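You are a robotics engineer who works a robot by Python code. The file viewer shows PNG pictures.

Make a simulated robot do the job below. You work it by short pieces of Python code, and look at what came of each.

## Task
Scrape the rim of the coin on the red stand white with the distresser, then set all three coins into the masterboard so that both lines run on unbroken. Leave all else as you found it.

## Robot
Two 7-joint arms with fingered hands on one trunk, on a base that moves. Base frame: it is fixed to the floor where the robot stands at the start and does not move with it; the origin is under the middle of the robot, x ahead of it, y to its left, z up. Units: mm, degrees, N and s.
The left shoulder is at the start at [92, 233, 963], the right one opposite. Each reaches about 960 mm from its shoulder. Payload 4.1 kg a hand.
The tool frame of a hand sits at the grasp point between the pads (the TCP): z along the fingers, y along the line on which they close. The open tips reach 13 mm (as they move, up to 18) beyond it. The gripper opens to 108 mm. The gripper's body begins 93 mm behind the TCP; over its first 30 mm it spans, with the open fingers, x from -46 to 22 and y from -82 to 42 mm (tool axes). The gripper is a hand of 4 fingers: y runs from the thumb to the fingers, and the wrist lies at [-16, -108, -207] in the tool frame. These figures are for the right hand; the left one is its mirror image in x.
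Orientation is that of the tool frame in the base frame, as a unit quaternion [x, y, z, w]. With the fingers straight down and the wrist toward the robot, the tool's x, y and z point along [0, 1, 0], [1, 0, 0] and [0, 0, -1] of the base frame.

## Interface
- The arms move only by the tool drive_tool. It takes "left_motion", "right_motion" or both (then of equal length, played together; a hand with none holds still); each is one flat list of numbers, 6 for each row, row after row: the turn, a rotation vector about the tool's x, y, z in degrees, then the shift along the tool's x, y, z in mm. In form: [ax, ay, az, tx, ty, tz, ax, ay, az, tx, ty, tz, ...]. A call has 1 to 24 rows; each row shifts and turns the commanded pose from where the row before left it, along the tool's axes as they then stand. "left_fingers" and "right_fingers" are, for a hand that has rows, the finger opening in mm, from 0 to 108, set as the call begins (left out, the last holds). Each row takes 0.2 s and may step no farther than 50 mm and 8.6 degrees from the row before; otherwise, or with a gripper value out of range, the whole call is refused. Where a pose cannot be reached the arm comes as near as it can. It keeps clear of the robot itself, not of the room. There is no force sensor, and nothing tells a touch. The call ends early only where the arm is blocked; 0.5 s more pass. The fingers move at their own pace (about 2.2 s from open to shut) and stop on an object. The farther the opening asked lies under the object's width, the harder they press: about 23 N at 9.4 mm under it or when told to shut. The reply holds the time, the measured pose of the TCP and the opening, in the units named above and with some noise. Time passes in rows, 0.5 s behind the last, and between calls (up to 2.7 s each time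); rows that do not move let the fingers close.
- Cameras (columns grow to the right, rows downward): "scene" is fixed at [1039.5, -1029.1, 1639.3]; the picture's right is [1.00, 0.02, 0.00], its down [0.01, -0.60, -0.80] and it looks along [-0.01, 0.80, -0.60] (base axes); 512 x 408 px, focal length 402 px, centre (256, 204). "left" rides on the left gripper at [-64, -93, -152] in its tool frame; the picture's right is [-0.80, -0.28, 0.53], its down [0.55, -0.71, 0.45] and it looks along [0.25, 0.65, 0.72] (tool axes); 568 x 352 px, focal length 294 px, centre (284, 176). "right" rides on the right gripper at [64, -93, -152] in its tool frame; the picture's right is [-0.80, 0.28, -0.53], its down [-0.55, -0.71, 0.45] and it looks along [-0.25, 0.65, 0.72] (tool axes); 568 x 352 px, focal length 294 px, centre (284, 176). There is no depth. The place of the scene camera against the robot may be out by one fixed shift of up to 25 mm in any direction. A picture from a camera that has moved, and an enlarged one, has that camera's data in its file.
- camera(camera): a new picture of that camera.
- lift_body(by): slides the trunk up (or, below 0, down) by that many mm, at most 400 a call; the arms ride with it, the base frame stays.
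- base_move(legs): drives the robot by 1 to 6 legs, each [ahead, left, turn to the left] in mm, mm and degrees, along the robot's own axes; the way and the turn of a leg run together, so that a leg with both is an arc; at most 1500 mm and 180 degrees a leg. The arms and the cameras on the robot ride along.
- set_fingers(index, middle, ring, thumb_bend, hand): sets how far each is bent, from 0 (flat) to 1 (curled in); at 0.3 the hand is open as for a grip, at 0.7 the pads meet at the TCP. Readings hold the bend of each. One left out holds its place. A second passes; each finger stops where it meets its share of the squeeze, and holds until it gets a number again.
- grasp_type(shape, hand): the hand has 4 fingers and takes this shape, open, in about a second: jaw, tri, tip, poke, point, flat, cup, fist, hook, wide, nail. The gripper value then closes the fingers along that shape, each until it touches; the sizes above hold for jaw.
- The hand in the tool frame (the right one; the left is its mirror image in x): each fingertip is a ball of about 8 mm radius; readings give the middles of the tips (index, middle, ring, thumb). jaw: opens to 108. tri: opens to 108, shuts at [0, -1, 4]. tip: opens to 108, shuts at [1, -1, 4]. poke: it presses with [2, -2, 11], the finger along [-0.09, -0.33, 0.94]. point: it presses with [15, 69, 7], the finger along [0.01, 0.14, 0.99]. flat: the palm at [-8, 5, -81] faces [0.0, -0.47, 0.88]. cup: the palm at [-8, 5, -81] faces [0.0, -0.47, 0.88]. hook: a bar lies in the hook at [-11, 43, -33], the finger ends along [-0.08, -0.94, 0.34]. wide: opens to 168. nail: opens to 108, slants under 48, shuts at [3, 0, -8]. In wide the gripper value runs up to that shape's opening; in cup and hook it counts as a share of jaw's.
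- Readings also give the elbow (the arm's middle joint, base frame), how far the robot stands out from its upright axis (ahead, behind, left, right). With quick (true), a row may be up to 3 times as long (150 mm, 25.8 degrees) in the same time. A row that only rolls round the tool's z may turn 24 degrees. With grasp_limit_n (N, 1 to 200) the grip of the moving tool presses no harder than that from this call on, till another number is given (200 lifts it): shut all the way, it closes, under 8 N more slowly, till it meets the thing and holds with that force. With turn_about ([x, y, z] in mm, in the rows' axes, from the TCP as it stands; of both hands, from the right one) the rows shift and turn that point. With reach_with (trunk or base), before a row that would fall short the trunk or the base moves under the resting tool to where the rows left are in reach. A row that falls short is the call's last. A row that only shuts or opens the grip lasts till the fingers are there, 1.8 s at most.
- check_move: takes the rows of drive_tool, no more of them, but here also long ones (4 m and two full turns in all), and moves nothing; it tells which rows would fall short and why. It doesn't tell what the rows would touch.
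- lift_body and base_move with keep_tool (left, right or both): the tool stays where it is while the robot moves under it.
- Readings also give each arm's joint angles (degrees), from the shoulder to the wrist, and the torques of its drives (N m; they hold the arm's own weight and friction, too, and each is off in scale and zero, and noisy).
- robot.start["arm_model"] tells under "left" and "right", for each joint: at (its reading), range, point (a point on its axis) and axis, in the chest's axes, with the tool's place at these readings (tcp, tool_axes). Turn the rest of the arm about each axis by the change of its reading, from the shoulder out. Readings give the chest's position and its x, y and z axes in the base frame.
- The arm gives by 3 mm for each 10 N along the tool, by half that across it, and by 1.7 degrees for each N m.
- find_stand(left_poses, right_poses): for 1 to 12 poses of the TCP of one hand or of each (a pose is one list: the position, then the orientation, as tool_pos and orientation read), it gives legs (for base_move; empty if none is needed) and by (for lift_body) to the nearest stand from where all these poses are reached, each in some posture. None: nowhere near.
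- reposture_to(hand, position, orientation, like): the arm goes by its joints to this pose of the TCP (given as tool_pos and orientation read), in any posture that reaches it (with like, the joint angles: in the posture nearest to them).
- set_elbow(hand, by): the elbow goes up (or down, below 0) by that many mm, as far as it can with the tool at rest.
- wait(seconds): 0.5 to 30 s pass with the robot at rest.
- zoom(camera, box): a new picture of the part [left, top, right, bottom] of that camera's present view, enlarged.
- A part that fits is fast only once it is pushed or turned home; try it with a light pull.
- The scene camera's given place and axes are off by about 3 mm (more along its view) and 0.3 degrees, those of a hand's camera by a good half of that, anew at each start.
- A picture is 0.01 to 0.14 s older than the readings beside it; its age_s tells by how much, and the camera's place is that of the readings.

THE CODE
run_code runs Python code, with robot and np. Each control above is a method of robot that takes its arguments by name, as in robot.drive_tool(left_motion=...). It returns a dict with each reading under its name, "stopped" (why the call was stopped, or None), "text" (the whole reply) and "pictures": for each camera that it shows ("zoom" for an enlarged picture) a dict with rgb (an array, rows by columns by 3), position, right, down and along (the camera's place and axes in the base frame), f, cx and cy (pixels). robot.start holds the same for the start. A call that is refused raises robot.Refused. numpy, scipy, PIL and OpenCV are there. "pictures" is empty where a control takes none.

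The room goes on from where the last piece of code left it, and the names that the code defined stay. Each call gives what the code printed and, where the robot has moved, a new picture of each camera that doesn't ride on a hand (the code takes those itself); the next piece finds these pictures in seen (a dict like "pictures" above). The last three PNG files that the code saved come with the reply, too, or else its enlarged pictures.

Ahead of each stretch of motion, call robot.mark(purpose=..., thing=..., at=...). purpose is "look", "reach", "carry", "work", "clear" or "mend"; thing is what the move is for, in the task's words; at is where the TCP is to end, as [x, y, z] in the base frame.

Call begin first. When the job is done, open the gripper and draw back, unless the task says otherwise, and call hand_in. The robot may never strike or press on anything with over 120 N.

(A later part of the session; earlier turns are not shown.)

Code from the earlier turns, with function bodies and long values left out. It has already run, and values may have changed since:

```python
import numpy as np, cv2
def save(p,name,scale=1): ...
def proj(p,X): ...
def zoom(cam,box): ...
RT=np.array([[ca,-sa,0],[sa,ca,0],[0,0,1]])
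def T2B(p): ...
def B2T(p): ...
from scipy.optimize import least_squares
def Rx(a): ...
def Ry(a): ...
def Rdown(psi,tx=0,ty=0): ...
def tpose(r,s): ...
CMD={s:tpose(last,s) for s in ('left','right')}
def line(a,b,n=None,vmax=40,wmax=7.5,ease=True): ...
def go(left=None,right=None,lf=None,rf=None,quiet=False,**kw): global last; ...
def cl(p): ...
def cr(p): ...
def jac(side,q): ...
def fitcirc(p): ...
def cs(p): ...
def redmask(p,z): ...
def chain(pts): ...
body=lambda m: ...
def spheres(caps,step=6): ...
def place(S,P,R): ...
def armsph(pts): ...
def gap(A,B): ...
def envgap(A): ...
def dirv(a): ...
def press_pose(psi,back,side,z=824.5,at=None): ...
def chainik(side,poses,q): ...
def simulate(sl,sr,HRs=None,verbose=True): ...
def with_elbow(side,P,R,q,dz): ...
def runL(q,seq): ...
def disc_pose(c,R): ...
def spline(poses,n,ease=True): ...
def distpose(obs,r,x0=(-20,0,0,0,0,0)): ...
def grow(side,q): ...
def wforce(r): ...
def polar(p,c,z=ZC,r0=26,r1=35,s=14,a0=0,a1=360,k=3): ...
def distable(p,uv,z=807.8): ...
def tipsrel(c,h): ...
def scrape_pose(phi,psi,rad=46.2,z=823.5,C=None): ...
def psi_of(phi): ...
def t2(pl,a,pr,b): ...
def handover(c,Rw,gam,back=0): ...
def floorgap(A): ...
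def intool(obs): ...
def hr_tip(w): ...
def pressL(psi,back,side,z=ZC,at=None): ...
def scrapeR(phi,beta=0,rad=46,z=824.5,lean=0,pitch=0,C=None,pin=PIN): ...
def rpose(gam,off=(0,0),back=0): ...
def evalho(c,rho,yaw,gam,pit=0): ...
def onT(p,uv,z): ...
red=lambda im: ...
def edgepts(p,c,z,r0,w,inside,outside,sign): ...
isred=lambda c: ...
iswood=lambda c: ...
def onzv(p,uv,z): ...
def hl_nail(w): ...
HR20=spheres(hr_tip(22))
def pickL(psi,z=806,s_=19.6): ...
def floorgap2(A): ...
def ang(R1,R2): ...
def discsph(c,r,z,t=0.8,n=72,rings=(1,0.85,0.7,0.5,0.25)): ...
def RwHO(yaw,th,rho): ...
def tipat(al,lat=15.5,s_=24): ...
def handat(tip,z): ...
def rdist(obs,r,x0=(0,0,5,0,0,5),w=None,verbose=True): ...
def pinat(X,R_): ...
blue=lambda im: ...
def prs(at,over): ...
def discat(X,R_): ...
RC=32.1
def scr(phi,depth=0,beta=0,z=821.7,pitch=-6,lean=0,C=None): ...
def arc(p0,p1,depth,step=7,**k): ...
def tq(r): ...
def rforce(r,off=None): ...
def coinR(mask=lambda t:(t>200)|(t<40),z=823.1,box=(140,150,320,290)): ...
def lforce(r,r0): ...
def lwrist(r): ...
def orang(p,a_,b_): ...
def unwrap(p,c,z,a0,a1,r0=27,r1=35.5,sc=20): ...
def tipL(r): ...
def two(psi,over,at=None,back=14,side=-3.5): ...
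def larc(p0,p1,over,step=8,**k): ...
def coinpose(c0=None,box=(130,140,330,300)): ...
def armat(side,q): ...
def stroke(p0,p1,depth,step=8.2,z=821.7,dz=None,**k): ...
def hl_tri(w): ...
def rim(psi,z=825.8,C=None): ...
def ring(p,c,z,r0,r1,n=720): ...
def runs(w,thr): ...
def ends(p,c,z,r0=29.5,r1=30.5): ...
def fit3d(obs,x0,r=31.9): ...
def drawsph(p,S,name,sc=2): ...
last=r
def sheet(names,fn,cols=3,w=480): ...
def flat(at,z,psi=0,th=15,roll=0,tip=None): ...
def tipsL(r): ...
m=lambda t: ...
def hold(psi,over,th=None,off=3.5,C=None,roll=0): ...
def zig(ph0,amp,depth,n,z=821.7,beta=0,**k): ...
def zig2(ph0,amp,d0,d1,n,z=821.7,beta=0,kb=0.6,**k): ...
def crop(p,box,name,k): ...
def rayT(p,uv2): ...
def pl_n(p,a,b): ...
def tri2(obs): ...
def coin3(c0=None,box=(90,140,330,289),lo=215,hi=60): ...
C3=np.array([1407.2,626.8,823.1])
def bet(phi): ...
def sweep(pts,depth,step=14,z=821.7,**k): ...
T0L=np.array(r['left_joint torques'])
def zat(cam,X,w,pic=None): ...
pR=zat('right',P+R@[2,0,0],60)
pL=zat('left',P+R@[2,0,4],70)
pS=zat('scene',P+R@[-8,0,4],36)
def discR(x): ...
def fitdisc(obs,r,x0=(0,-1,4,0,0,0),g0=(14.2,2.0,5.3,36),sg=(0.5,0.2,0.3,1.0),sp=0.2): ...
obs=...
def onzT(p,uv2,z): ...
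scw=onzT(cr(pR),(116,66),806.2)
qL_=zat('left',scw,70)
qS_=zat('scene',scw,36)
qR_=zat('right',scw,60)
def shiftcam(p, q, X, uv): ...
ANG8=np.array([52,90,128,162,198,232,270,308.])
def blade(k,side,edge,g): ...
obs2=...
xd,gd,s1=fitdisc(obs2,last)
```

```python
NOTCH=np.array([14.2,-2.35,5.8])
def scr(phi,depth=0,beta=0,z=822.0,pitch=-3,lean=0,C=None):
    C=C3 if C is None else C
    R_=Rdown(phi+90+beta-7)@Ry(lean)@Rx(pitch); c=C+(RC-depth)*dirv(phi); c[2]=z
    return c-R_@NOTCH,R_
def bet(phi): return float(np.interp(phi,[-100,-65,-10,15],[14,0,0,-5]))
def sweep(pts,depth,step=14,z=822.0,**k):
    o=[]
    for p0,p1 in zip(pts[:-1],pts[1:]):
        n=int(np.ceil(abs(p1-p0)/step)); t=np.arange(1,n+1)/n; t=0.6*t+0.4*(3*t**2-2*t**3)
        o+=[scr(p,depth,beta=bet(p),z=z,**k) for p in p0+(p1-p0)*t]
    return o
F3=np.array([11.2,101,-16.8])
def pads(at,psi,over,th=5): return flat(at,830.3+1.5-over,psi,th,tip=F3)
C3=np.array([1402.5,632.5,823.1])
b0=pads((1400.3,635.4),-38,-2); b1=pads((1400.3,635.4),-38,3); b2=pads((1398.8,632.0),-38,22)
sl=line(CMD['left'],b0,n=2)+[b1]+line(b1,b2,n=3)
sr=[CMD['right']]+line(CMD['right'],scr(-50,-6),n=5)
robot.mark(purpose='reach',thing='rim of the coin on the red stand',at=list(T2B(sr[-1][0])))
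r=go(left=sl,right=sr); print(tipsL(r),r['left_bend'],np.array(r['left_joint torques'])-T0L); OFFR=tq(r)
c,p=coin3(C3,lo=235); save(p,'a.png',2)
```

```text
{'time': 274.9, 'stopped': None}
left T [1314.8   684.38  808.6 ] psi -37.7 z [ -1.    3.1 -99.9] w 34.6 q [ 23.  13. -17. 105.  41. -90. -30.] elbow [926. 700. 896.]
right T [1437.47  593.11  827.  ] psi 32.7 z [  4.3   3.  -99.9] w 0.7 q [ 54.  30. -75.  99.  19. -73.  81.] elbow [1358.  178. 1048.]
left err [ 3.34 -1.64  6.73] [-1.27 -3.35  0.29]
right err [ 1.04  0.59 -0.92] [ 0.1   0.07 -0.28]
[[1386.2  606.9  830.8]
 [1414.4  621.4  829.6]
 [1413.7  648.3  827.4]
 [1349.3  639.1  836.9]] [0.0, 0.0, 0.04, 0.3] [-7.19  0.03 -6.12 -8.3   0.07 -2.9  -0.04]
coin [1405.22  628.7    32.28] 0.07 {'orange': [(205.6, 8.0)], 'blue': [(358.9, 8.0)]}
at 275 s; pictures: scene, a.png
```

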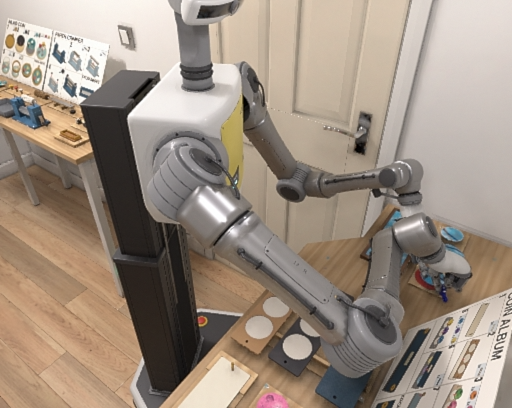

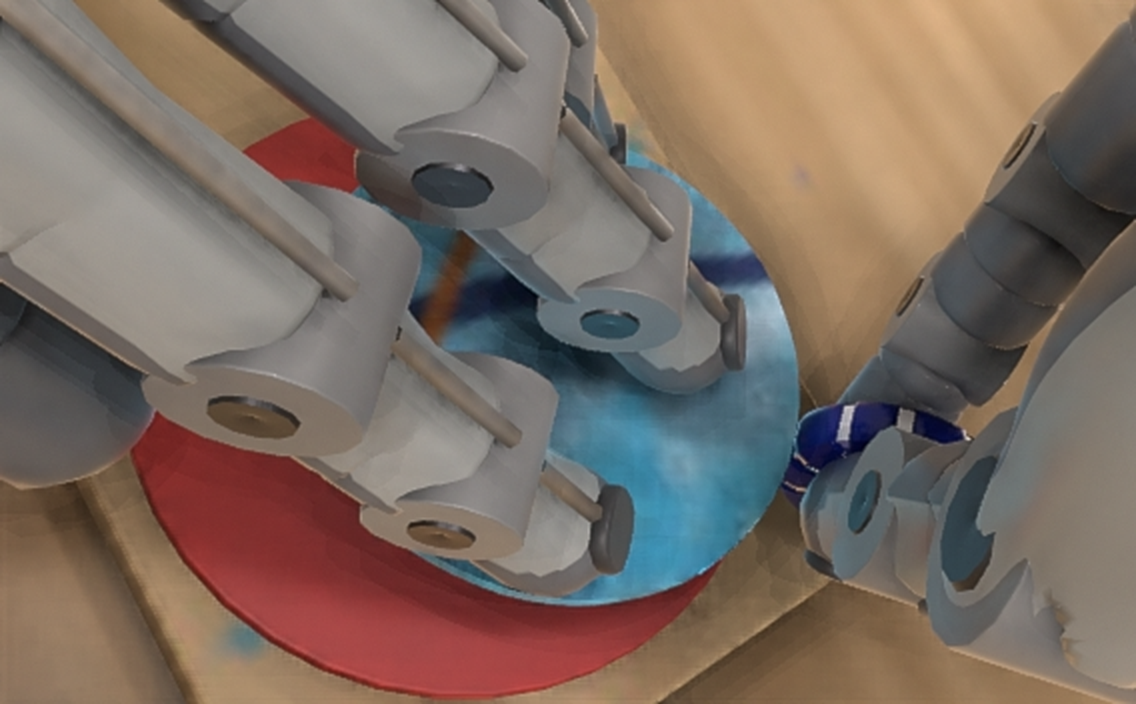

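```python
C3=np.array([1405.2,628.7,823.1])
o=simulate([tpose(last,'left')],sweep([-50,-98,12],7,step=20),HR20,verbose=False); print(o[:,[0,4]].round().T)
sr=[scr(-50,1),scr(-48,4)]+sweep([-48,10,-60],6,step=11)
robot.mark(purpose='work',thing='rim of the coin on the red stand',at=list(T2B(sr[-1][0])))
r=go(left=[CMD['left']],right=sr,quick=True); print(tipsL(r),r['right_fingertips'],rforce(r)[:2])
c,p=coin3(C3,lo=270); save(p,'a.png',2)
P,R=tpose(last,'right'); n_=P+R@NOTCH; print(n_, np.linalg.norm(n_[:2]-c[:2]))
p1=zoom('right',[225,195,315,251]); save(p1,'r.png',2)
```

```text
[[  8.   5.   3.   5.   8.  14.  13.  11.   8.]
 [101. 107. 110. 107. 101.  94.  66.  41.  29.]]
{'time': 278.4, 'stopped': None}
left T [1314.37  683.59  810.  ] psi -37.9 z [ -1.2   3.6 -99.9] w 36.1 q [ 23.  14. -17. 105.  41. -90. -30.] elbow [927. 704. 898.]
right T [1427.44  594.82  826.2 ] psi 23.5 z [  4.7   1.8 -99.9] w 0.8 q [ 53.  27. -75.  99.  18. -82.  89.] elbow [1349.  193. 1038.]
left err [ 2.91 -2.43  8.13] [-1.03 -3.27  0.05]
right err [ 1.76  1.   -1.72] [-0.18  0.07  0.54]
[[1385.3  604.3  832.7]
 [1413.4  618.4  831.3]
 [1413.9  648.5  827.2]
 [1348.8  638.1  838.1]] [[2.1, 6.9, 3.6], [-9.2, -1.8, -63.2], [-26.4, -4.2, -70.9], [0.9, -7.1, 1.3]] (array([-1.7,  4.7]), array([ 0.79,  0.47, -0.01]))
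coin [1398.83  630.05   30.87] 0.18 {'orange': [(187.5, 5.0)], 'blue': [(350.5, 3.0)]}
[1419.89  607.01  820.26] 31.209275546444875
at 278 s; pictures: scene, a.png, r.png
```

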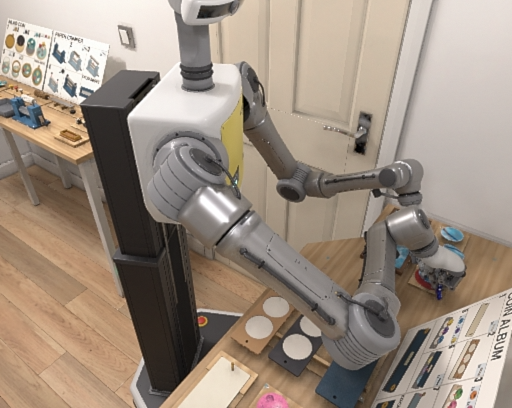

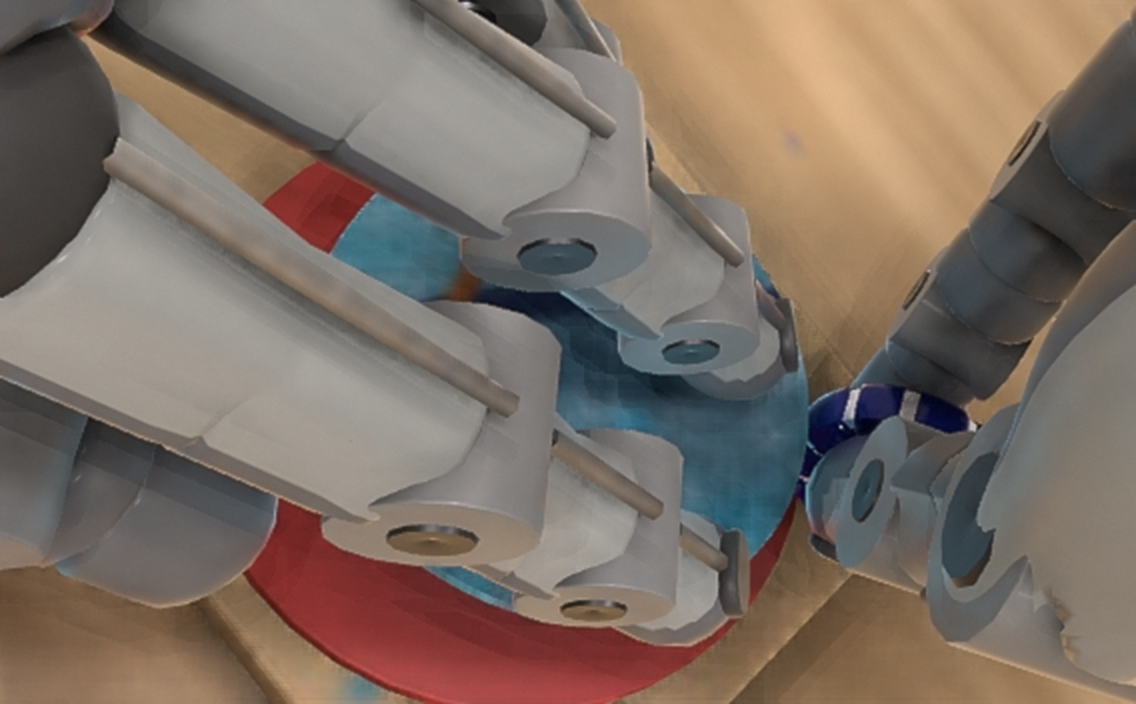

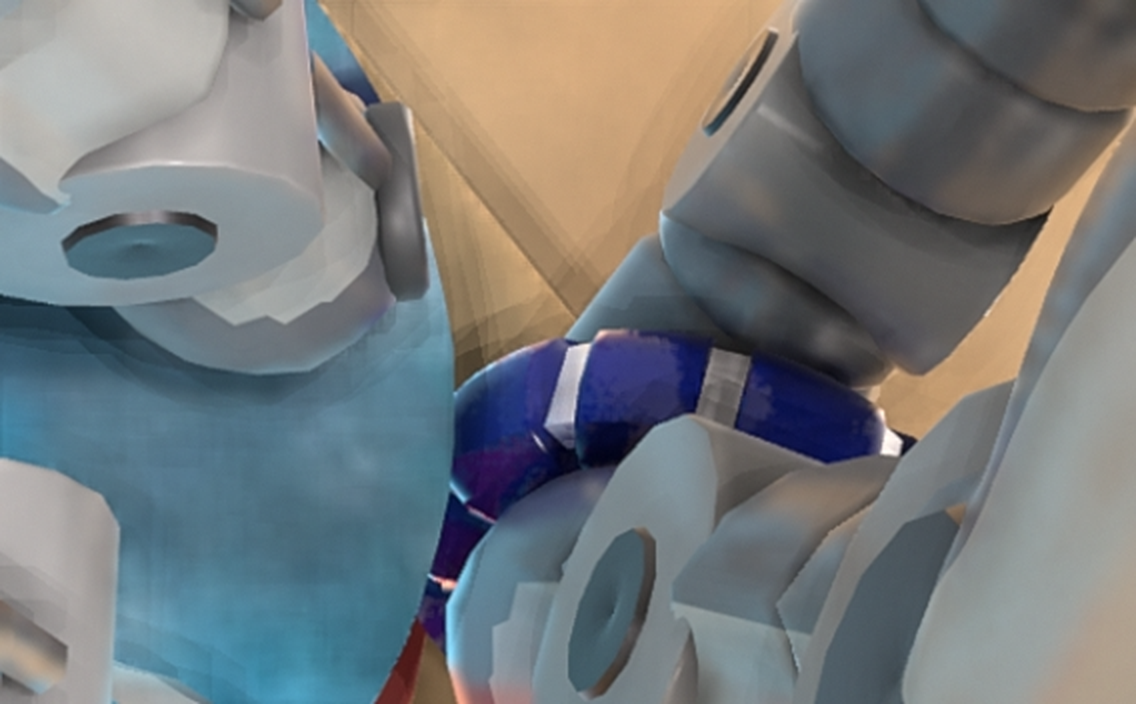

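```python
b1=pads((1403.5,631.5),-38,4); b0=pads((1403.5,631.5),-38,-12)
sl=[CMD['left']]+line(CMD['left'],b1,n=3)+line(b1,b0,n=2)
sr=line(CMD['right'],scr(-60,-12),n=3)
robot.mark(purpose='mend',thing='coin on the red stand',at=list(T2B(b0[0])))
r=go(left=sl,right=sr); print(tipsL(r),r['left_bend'],r['right_fingertips']); OFFR=tq(r)
c,p=coin3((1398,632),lo=250); save(p,'a.png',2)
p1=zoom('right',[185,185,315,266]); save(p1,'r.png',2)
```

```text
{'time': 280.9, 'stopped': None}
left T [1316.36  683.87  835.1 ] psi -38.1 z [ -7.    5.2 -99.6] w 36.1 q [ 26.  14. -18. 106.  42. -96. -26.] elbow [945. 710. 909.]
right T [1435.56  577.35  826.7 ] psi 23.2 z [  4.7   2.  -99.9] w 0.7 q [ 52.  30. -75. 101.  17. -82.  89.] elbow [1349.  175. 1038.]
left err [ 0.2  -1.65 -0.77] [-0.12  0.11 -0.11]
right err [ 0.88 -0.88 -1.22] [-0.06  0.05  0.21]
[[1388.2  604.1  852.3]
 [1415.5  620.6  846.7]
 [1404.6  654.1  835.8]
 [1352.2  637.8  860.4]] [0.0, 0.0, 0.14, 0.3] [[2.1, 6.9, 3.6], [-9.2, -1.8, -63.2], [-26.4, -4.2, -70.9], [0.9, -7.1, 1.3]]
coin [1398.18  629.64   31.72] 0.04 {'orange': [(181.2, 6.0)], 'blue': [(156.5, 7.5)]}
at 281 s; pictures: scene, a.png, r.png
```

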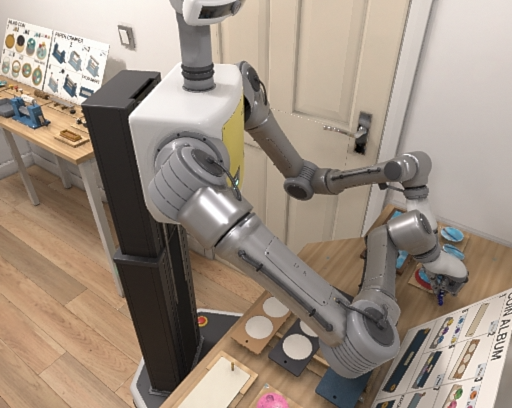

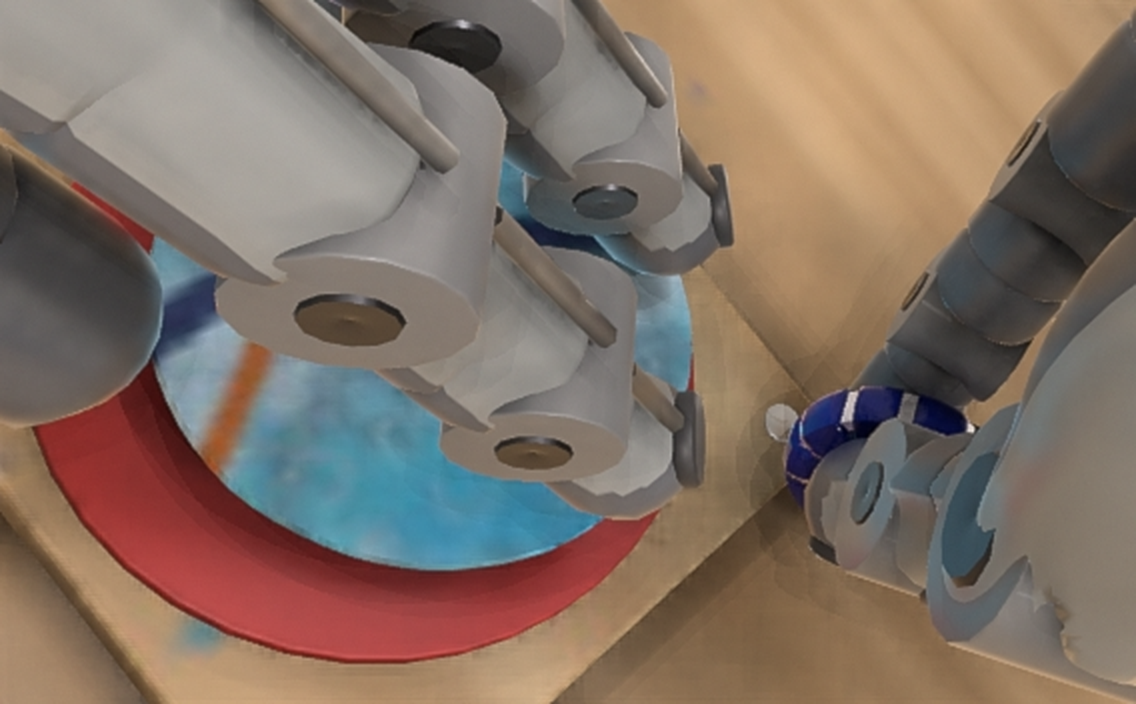

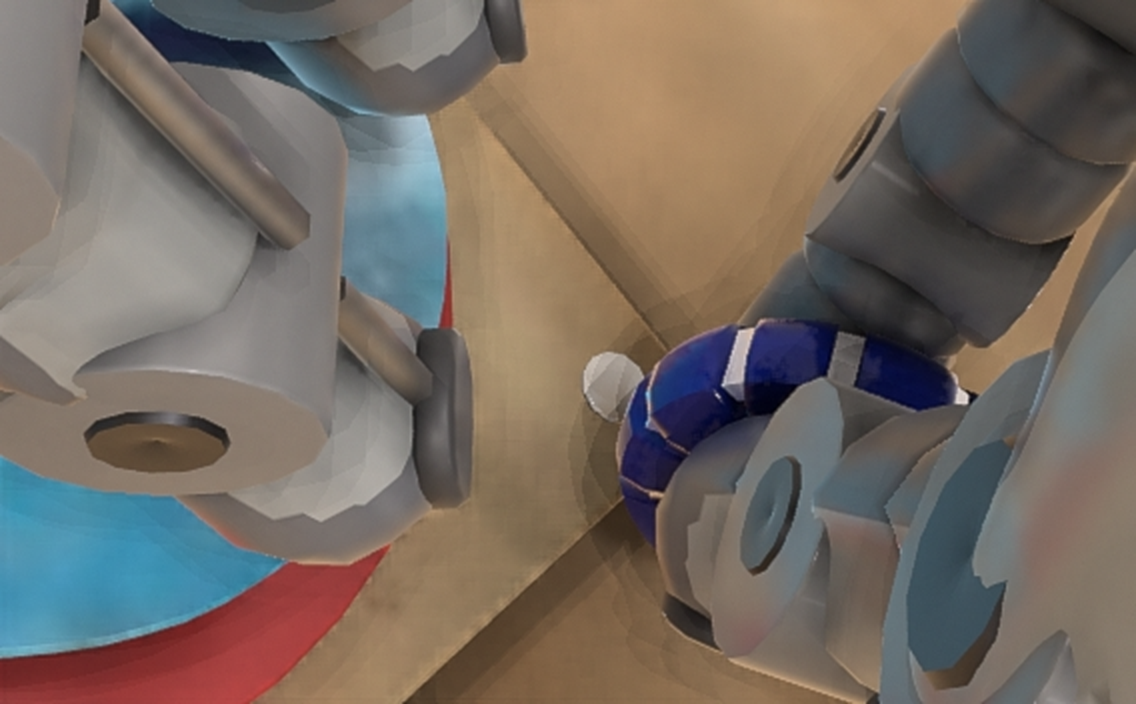

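```python
pq=cr(zoom('right',[262,220,290,237])); P,R=tpose(last,'right')
# hand pose at that time
zax=np.array([5.1,8.8,-99.5]); zax/=np.linalg.norm(zax); yax=np.r_[dirv(64.7)[:2],0]; yax[2]=-(yax[:2]@zax[:2])/zax[2]; yax/=np.linalg.norm(yax); R0_=np.c_[np.cross(yax,zax),yax,zax]; P0_=np.array([1435.78,616.58,829.8])
cc=R0_.T@(np.array([1395.95,634.74,823.1])-P0_); up_=R0_.T@[0,0,1.]
pts=[(2,1,1,(708,229)),(2,1,-1,(803,250)),(2,-1,-1,(765,425)),(3,1,1,(339,233)),(3,-1,1,(279,443))]
g=(13.78,1.85,5.2,0,36)
for ymid in (-2.5,-1.0,0.5):
    def f(x):
        Rd=discR(x); X=np.array([P+R@(x[:3]+Rd@blade(k,s,e,g)) for k,s,e,_ in pts])
        e=(proj(pq,X@RT.T)*2-np.array([q[3] for q in pts]))/2*175/pq['f']
        return np.r_[e.ravel()/0.1,(x[1]-ymid)/0.05,(x[3]-6)/2,(x[4]+3)/2]
    s=least_squares(f,[0,-1,4,6,0,5.]); x=s.x; Rd=discR(x); nt=x[:3]+Rd@blade(4,0,0,g); d=nt-cc; h=d@up_
    print(ymid,x.round(1),'notch',nt.round(1),'radial',np.linalg.norm(d-h*up_).round(2),'height over coin top',h.round(2),np.abs(s.fun).max().round(1))
```

```text
-2.5 [-0.3 -2.5  4.  10.9  1.2  6.7] notch [13.2 -2.7  6.7] radial 30.64 height over coin top -0.32 2.7
-1.0 [-1.  -1.   6.3 10.7  0.3  7.5] notch [12.5 -1.4  8.7] radial 31.34 height over coin top -2.23 2.8
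0.5 [-1.8  0.5  8.5 10.4 -0.5  8.2] notch [11.8 -0.  10.8] radial 32.12 height over coin top -4.14 2.8
at 281 s; pictures: 563_zoom.png
```

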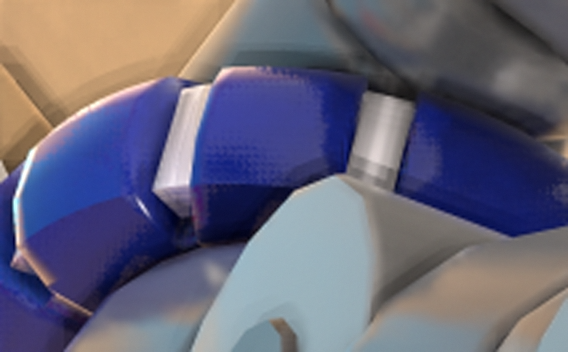

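```python
pq0=zoom('right',[250,214,300,245]); save(pq0,'r.png',2); pq=cr(pq0)
P,R=tpose(last,'right'); pL=zat('left',P+R@[2,0,4],70); save(pL,'l.png',2); pS=zat('scene',P+R@[-8,0,4],36); save(pS,'s.png',2)
```

```text
at 281 s; pictures: r.png, l.png, s.png
```

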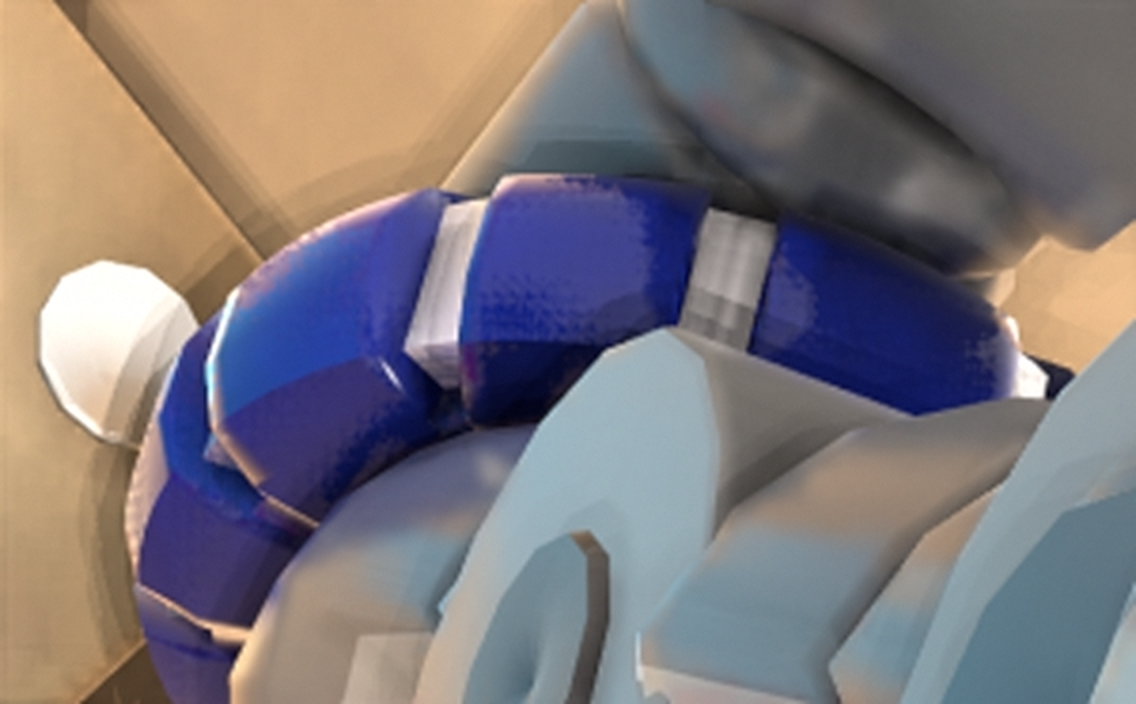

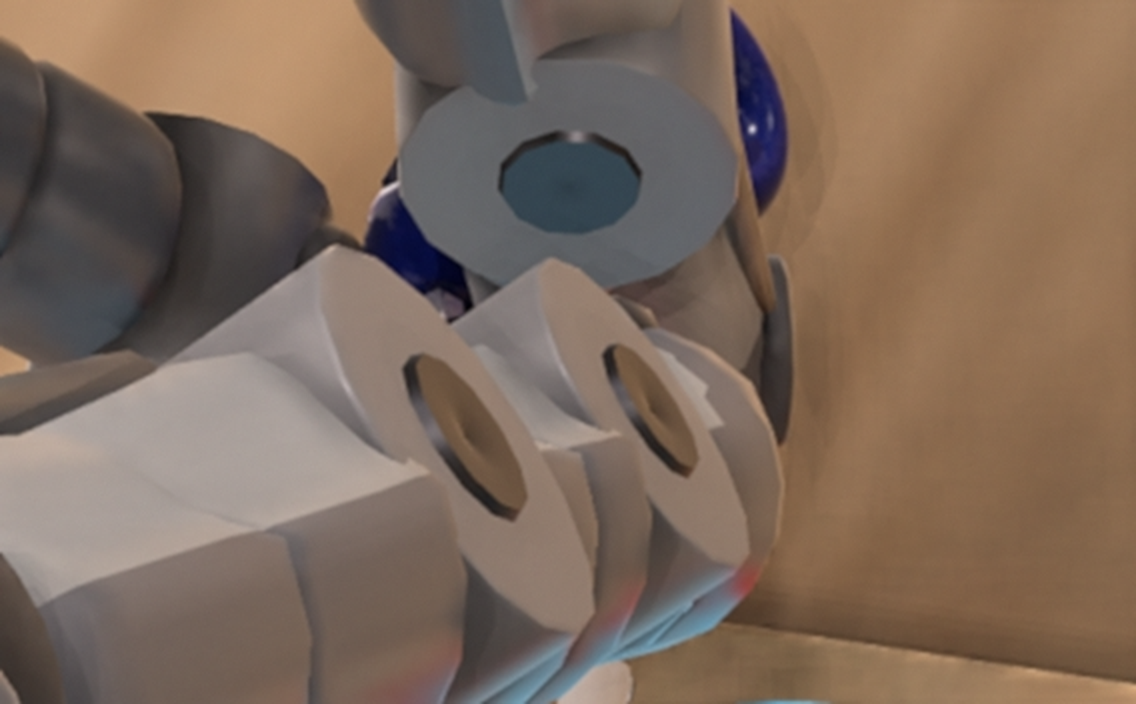

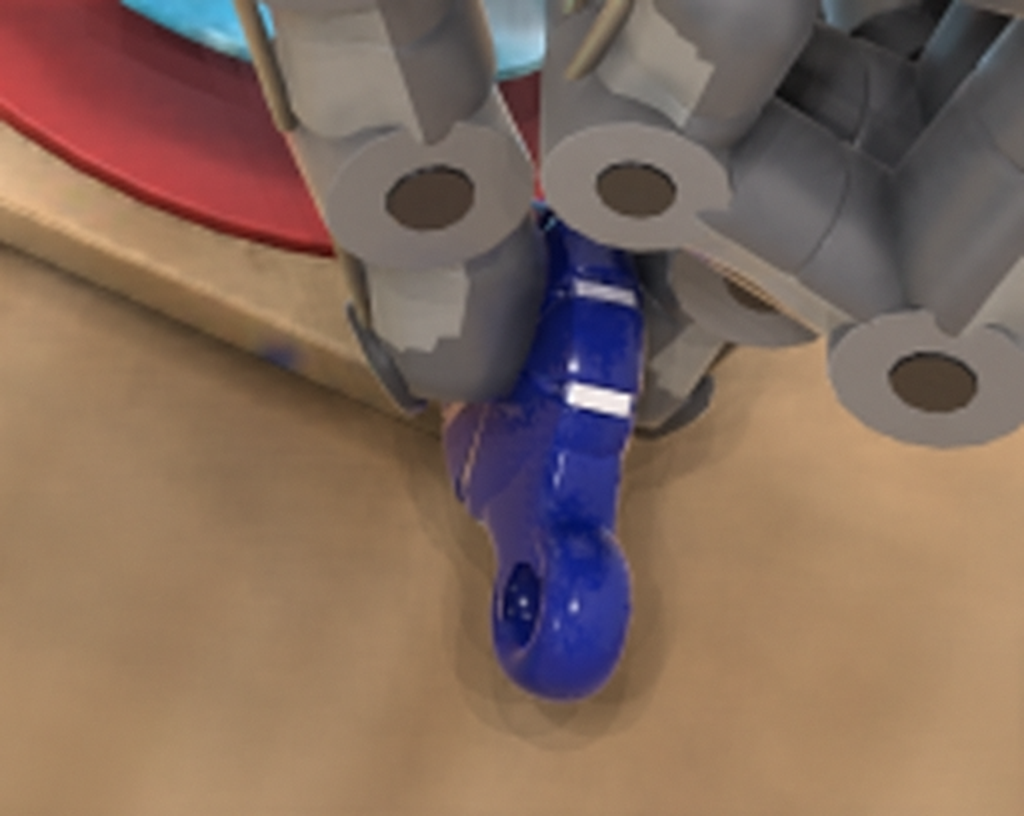

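```python
def fitR(pq,pts,r,extra=None,dy=0.65):
    P,R=tpose(r,'right'); ft=np.array(r['right_fingertips'])[[0,3]]; pin=ft.mean(0)+[0,dy,0]; g=(13.78,1.85,5.2,0,36)
    def f(x):
        Rd=discR(x); o=[]
        for p,pp,sg in [(pq,pts,0.12)]+([] if extra is None else extra):
            X=np.array([P+R@(x[:3]+Rd@blade(k,s,e,g)) for k,s,e,_ in pp]); d=np.linalg.norm(X[0]-B2T(p['position']))
            o.append(((proj(p,X@RT.T)*2-np.array([q[3] for q in pp]))/2*d/p['f']).ravel()/sg)
        return np.r_[np.concatenate(o),(pin-x[:3])@Rd[:,1]/0.3,(x[3]-5)/5,x[4]/8]
    s=least_squares(f,[0,-1,4,6,0,5.]); x=s.x; Rd=discR(x); nt=x[:3]+Rd@blade(4,0,0,g)
    print('centre',x[:3].round(1),'tilts',x[3:].round(1),'notch',nt.round(1),'normal',(Rd@blade(4,0,0,g)/13.78).round(2),'axis',Rd[:,1].round(2),'res',np.abs(s.fun).max().round(1)); return nt,Rd
pts=[(2,1,1,(709,209)),(2,1,-1,(776,225)),(3,1,1,(444,207)),(3,1,-1,(488,199)),(3,-1,1,(404,350)),(4,-1,1,(205,456))]
nt,Rd=fitR(pq,pts,last)
nt,Rd=fitR(pq,pts,last,[(shiftcam(cs(pS),cs(qS_),scw,(537,447)),[(1,1,1,(635,293)),(1,1,-1,(634,304)),(0,1,1,(631,393)),(0,1,-1,(629,417))],0.6)])
```

```text
centre [-0.3  0.3  6.1] tilts [ 7.  -0.9 10.8] notch [13.4 -0.1  7.8] normal [ 0.99 -0.03  0.12] axis [0.02 0.99 0.12] res 2.4
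centre [0.2 1.  5.3] tilts [ 3.8 -6.2 11.9] notch [13.8 -0.6  6.7] normal [ 0.99 -0.11  0.1 ] axis [0.11 0.99 0.07] res 3.6
at 281 s; pictures: none, as the robot has not moved
```

```python
NOTCH=np.array([13.6,-0.4,7.1]); YAW=4; PIT=-5; ZN=823.0
def scr(phi,depth=0,beta=0,z=None,pitch=None,lean=0,C=None):
    C=C3 if C is None else C
    R_=Rdown(phi+90+beta-YAW)@Ry(lean)@Rx(PIT if pitch is None else pitch); c=C+(RC-depth)*dirv(phi); c[2]=ZN if z is None else z
    return c-R_@NOTCH,R_
def sweep(pts,depth,step=14,**k):
    o=[]
    for p0,p1 in zip(pts[:-1],pts[1:]):
        n=int(np.ceil(abs(p1-p0)/step)); t=np.arange(1,n+1)/n; t=0.6*t+0.4*(3*t**2-2*t**3)
        o+=[scr(p,depth,beta=bet(p),**k) for p in p0+(p1-p0)*t]
    return o
def press(c,over,psi=-38,th=15):
    k=max(over,0); return flat((c[0]-0.17*k,c[1]+0.13*k),830-over,psi,th)
robot.mark(purpose='work',thing='coin on the red stand',at=list(T2B(press((1398.2,629.6),28)[0])))
r=robot.grasp_type(shape='flat',hand='left'); print(r['left_bend'])
c0=(1398.2,629.6); C3=np.array([1401.5,628.5,823.1])
sl=line(CMD['left'],press(c0,-3),n=3)+[press(c0,2)]+line(press(c0,2),press(c0,28),n=4)
sr=[CMD['right']]*2+line(CMD['right'],scr(-30,-7),n=6)
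r=go(left=sl,right=sr); print(tipsL(r),r['left_bend'],np.array(r['left_joint torques'])-T0L); OFFR=tq(r)
c,p=coin3(C3,lo=235); save(p,'a.png',2); p_before=p; c_before=c
```

```text
[0.0, 0.0, 0.03, 0.3]
{'time': 284.6, 'stopped': None}
left T [1297.38  696.67  821.3 ] psi -37.7 z [-12.6  11.9 -98.5] w 0.0 q [ 26.  16. -20. 106.  40. -97. -25.] elbow [938. 716. 909.]
right T [1446.23  601.91  828.9 ] psi 55.5 z [  4.6   7.4 -99.6] w 1.2 q [ 57.  36. -79.  98.  26. -51.  64.] elbow [1376.  151. 1078.]
left err [ 2.36 -0.4   9.94] [-2.34 -4.57  0.05]
right err [-0.29  0.75 -1.21] [ 0.12  0.2  -0.52]
[[1375.6  619.9  829.2]
 [1401.6  630.6  829.5]
 [1405.9  657.7  830.9]
 [1334.7  649.2  841.3]] [0.0, 0.0, 0.0, 0.3] [ -7.05   0.43  -6.59 -11.42  -0.21  -3.02   0.  ]
coin [1400.91  630.23   31.82] 0.05 {'orange': [], 'blue': [(125.8, 8.5), (210.8, 3.0), (349.4, 8.0)]}
at 285 s; pictures: scene, a.png
```

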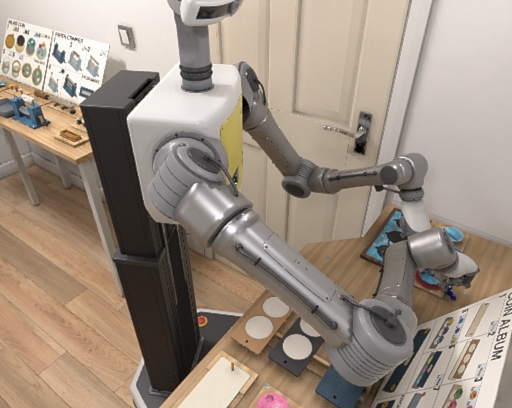

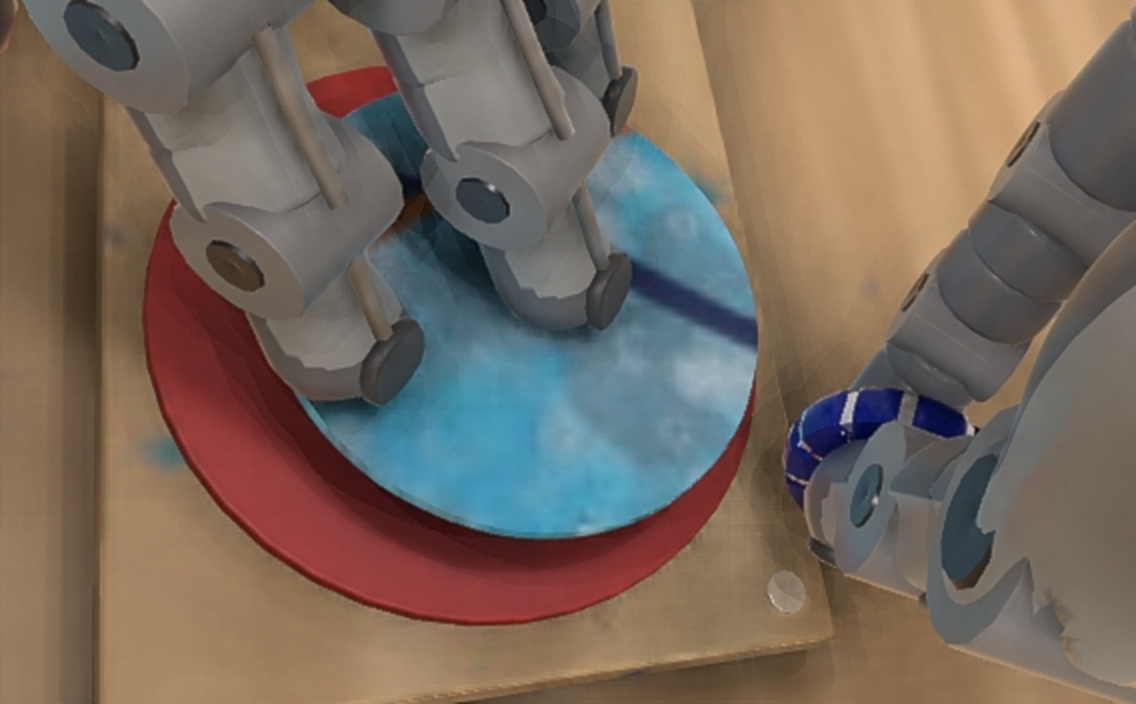

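```python
C3=np.array([1400.9,630.2,823.1])
sr=[scr(-30,-1),scr(-31,2),scr(-37,4),scr(-45,6),scr(-50,7)]
robot.mark(purpose='work',thing='rim of the coin on the red stand',at=list(T2B(sr[-1][0])))
r=go(left=[CMD['left']],right=sr); print(tipsL(r),r['right_fingertips'],rforce(r)[:2])
c,p=coin3(C3,lo=270); save(p,'a.png',2)
P,R=tpose(last,'right'); n_=P+R@NOTCH; print(n_, np.linalg.norm(n_[:2]-c[:2]))
p1=zoom('right',[235,208,305,251]); save(p1,'r.png',2)
```

```text
{'time': 286.1, 'stopped': None}
left T [1298.98  695.22  822.1 ] psi -37.7 z [-11.9  11.8 -98.6] w 103.8 q [ 25.  16. -20. 106.  40. -97. -25.] elbow [937. 719. 907.]
right T [1429.7   597.71  830.7 ] psi 35.6 z [  8.    4.9 -99.6] w 0.7 q [ 53.  31. -76. 100.  16. -72.  81.] elbow [1357.  172. 1042.]
left err [ 3.97 -1.85 10.74] [-2.45 -4.97  0.01]
right err [ 4.85 -2.13  0.59] [-0.1  -0.5  -0.46]
[[1374.2  619.4  830.6]
 [1401.8  630.8  827.8]
 [1404.6  656.6  829.7]
 [1336.1  647.8  842.5]] [[1.1, 7.4, 3.6], [-9.2, -1.8, -63.2], [-26.4, -4.2, -70.9], [0.9, -7.1, 1.3]] (array([-6.9,  4.1]), array([0.87, 1.52, 0.34]))
coin [1400.22  630.79   32.07] 0.02 {'orange': [(187.9, 3.5)], 'blue': [(296.7, 2.0), (315.1, 5.0), (348.1, 8.0)]}
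[1422.04  608.89  823.51] 30.912797051512552
at 286 s; pictures: scene, a.png, r.png
```

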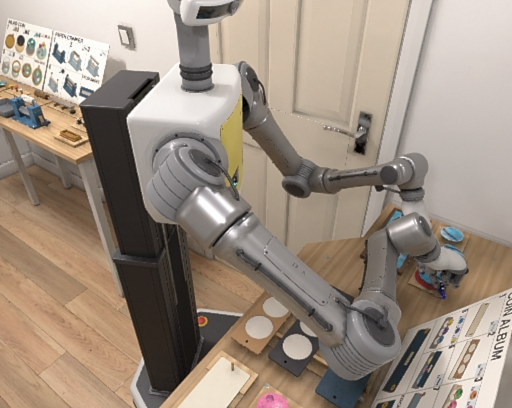

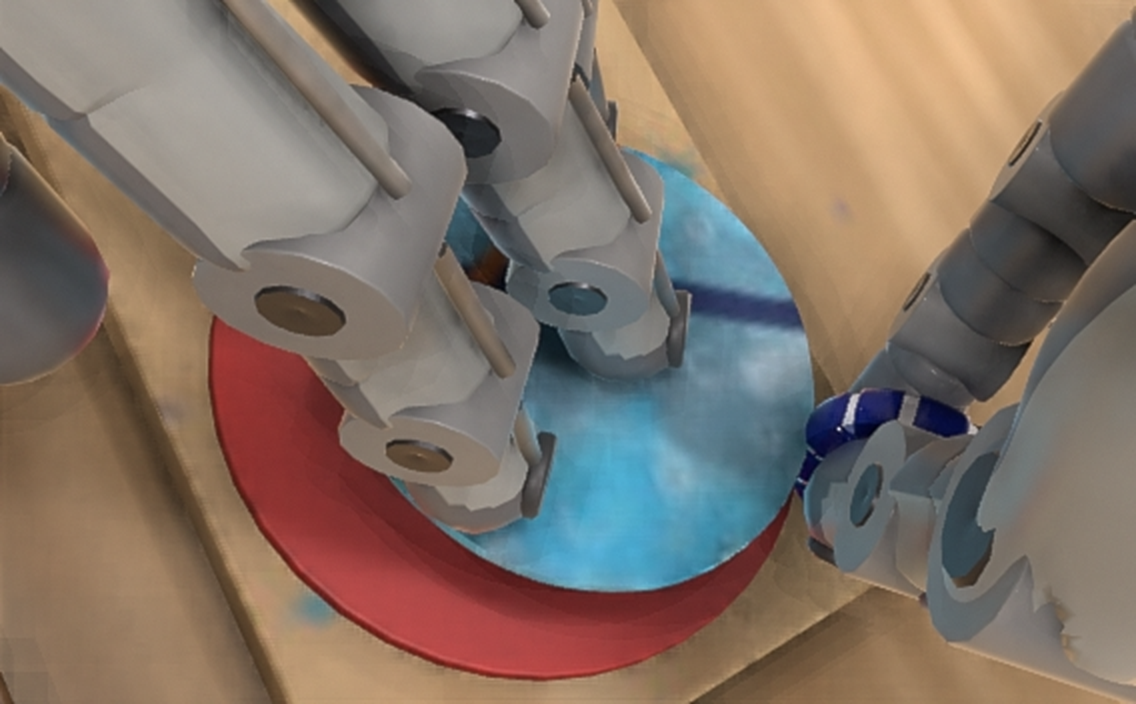

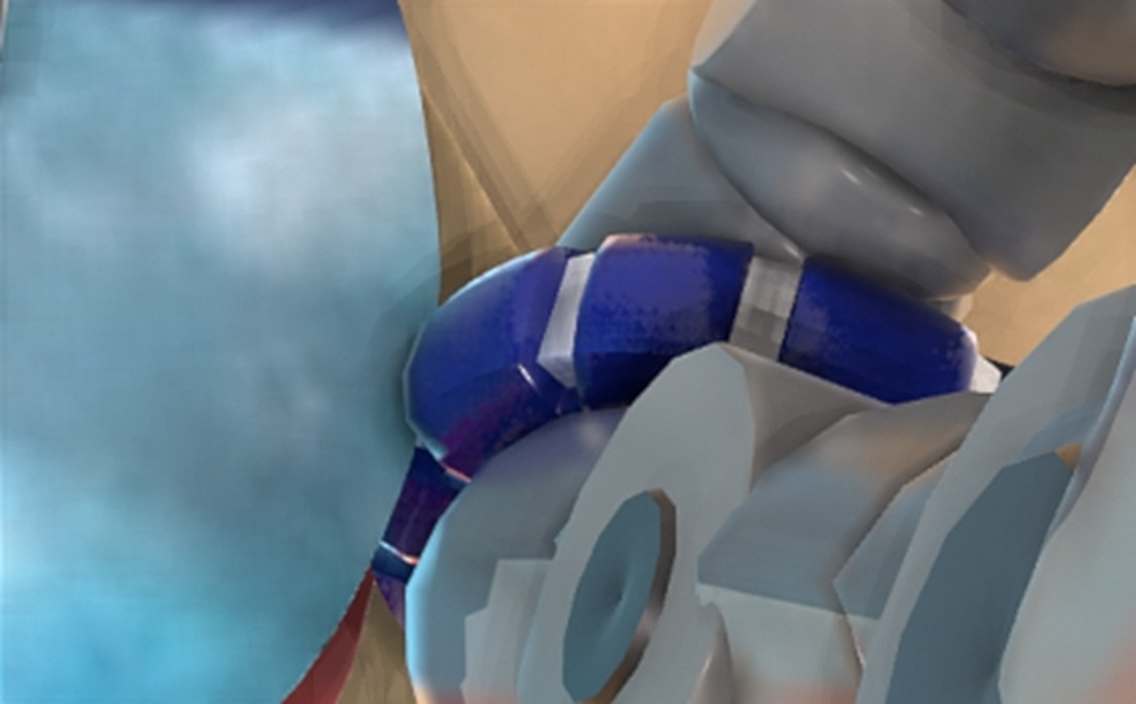

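```python
sr=sweep([-50,-2,-62,-2,-55],7.5,step=10)
print(len(sr))
r=go(left=[CMD['left']],right=sr,quick=True); print(tipsL(r),r['right_fingertips'],rforce(r)[:2])
c,p=coin3(C3,lo=270); save(p,'a.png',2)
P,R=tpose(last,'right'); n_=P+R@NOTCH; print(n_, np.linalg.norm(n_[:2]-c[:2]))
p1=zoom('right',[200,170,320,245]); save(p1,'r.png',2)
```

```text
23
{'time': 291.2, 'stopped': None}
left T [1299.48  694.84  824.6 ] psi -37.7 z [-10.7  11.6 -98.8] w 103.8 q [ 25.  16. -20. 106.  40. -96. -25.] elbow [936. 718. 907.]
right T [1424.    598.41  829.6 ] psi 31.1 z [  8.3   4.5 -99.5] w 0.8 q [ 53.  29. -76. 100.  15. -76.  84.] elbow [1350.  180. 1039.]
left err [ 4.47 -2.23 13.24] [-2.55 -5.7  -0.04]
right err [ 2.18  0.13 -0.51] [ 0.02 -0.5   0.08]
[[1374.5  619.   834.2]
 [1399.4  632.   829.5]
 [1405.8  655.5  834.7]
 [1336.3  647.4  845.5]] [[2.1, 6.6, 3.5], [-9.2, -1.8, -63.2], [-26.4, -4.2, -70.9], [0.8, -10.0, 2.6]] (array([-5.4,  3.4]), array([0.67, 1.24, 0.24]))
coin [1398.42  632.33   32.12] 0.03 {'orange': [(160.5, 6.5), (183.6, 5.5)], 'blue': [(196.7, 3.5), (202.0, 6.0), (294.7, 13.0), (306.1, 6.0), (315.5, 6.5), (320.8, 2.0), (350.0, 8.0)]}
[1417.23  610.17  822.44] 29.072323752967776
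at 291 s; pictures: scene, a.png, r.png
```

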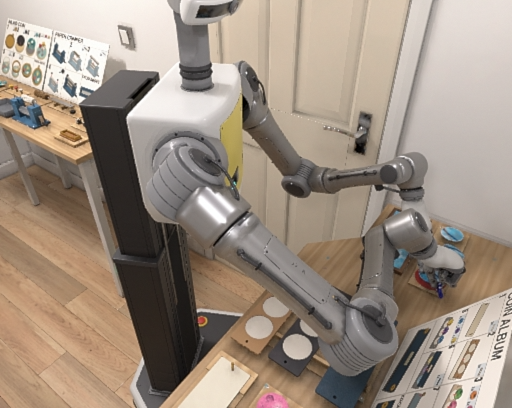

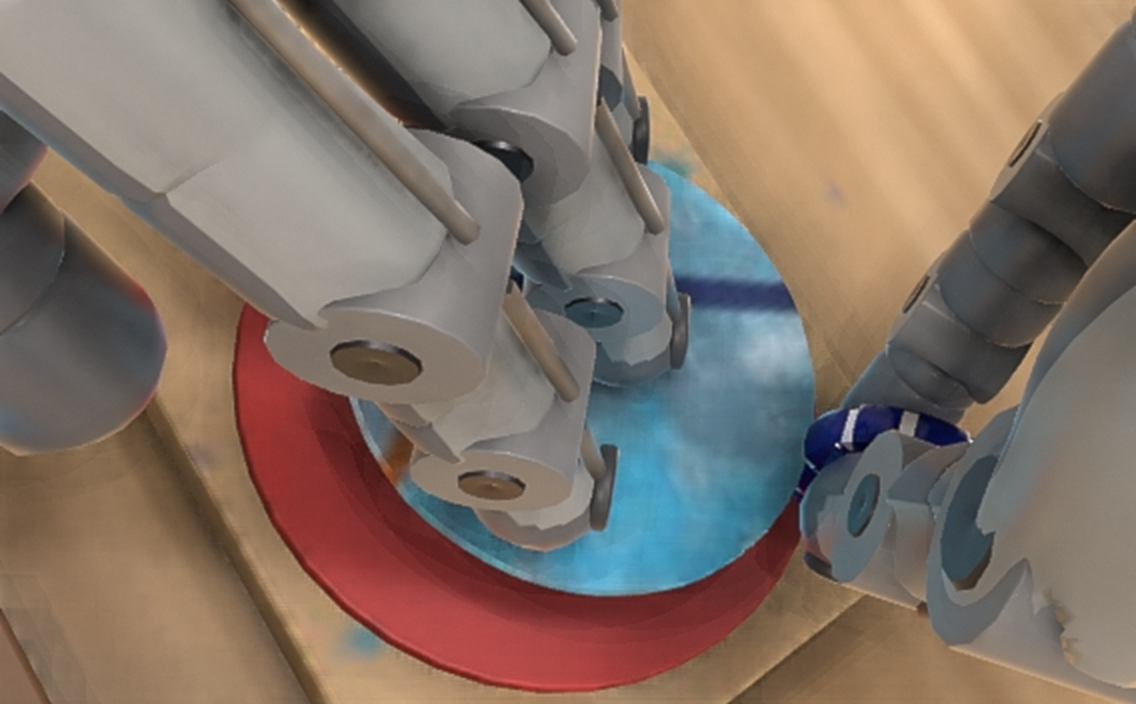

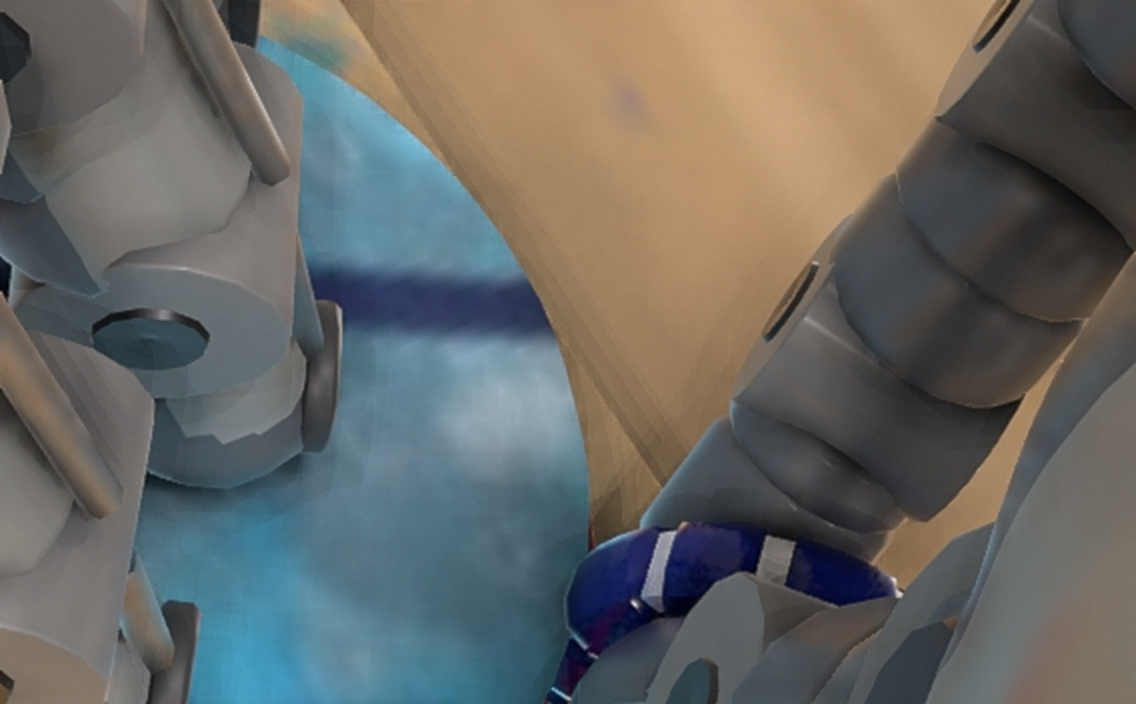

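```python
sr=sweep([-55,14],7,step=10)+[scr(15,1,beta=-5),scr(15,-6,beta=-5)]
print(simulate([tpose(last,'left')],sr,HR20,verbose=False).min(0).round())
r=go(left=[CMD['left']],right=sr,quick=True); print(tipsL(r),r['right_fingertips'],rforce(r)[:2])
c,p=coin3(C3,lo=235,hi=50); save(p,'a.png',2)
p1=zat('right',np.r_[c[:2]+30*dirv(-45)[:2],822.5],80); save(p1,'r.png',2)
p2=zat('scene',np.r_[c[:2]+30*dirv(-45)[:2],822.5],40); save(p2,'s.png',2)
```

```text
[  13.  107.  177.   75.   18.    0.    0.  718.  907. 1047.  -96.  -69.]
{'time': 293.5, 'stopped': None}
left T [1299.64  695.67  823.6 ] psi -37.7 z [-10.9  11.6 -98.7] w 103.8 q [ 25.  16. -20. 107.  40. -96. -25.] elbow [933. 719. 904.]
right T [1451.1   643.37  830.6 ] psi 96.0 z [ -0.3   9.  -99.6] w 1.0 q [  80.   33. -101.   83.   94.  -17.   -6.] elbow [1396.  231. 1203.]
left err [ 4.63 -1.39 12.24] [-2.54 -5.54 -0.03]
right err [-0.15  2.1   0.49] [ 0.21 -0.32 -0.03]
[[1374.7  619.8  833. ]
 [1399.4  632.   827.4]
 [1406.   656.3  833.4]
 [1336.5  648.2  844.4]] [[2.1, 6.6, 3.5], [-9.2, -1.8, -63.2], [-26.4, -4.2, -70.9], [0.8, -10.0, 2.6]] (array([2. , 0.7]), array([-0.28, -0.12,  0.03]))
coin [1395.95  631.45   31.89] 0.06 {'orange': [], 'blue': [(54.2, 2.5), (211.9, 3.5), (352.0, 8.5)]}
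at 294 s; pictures: scene, a.png, r.png, s.png
```

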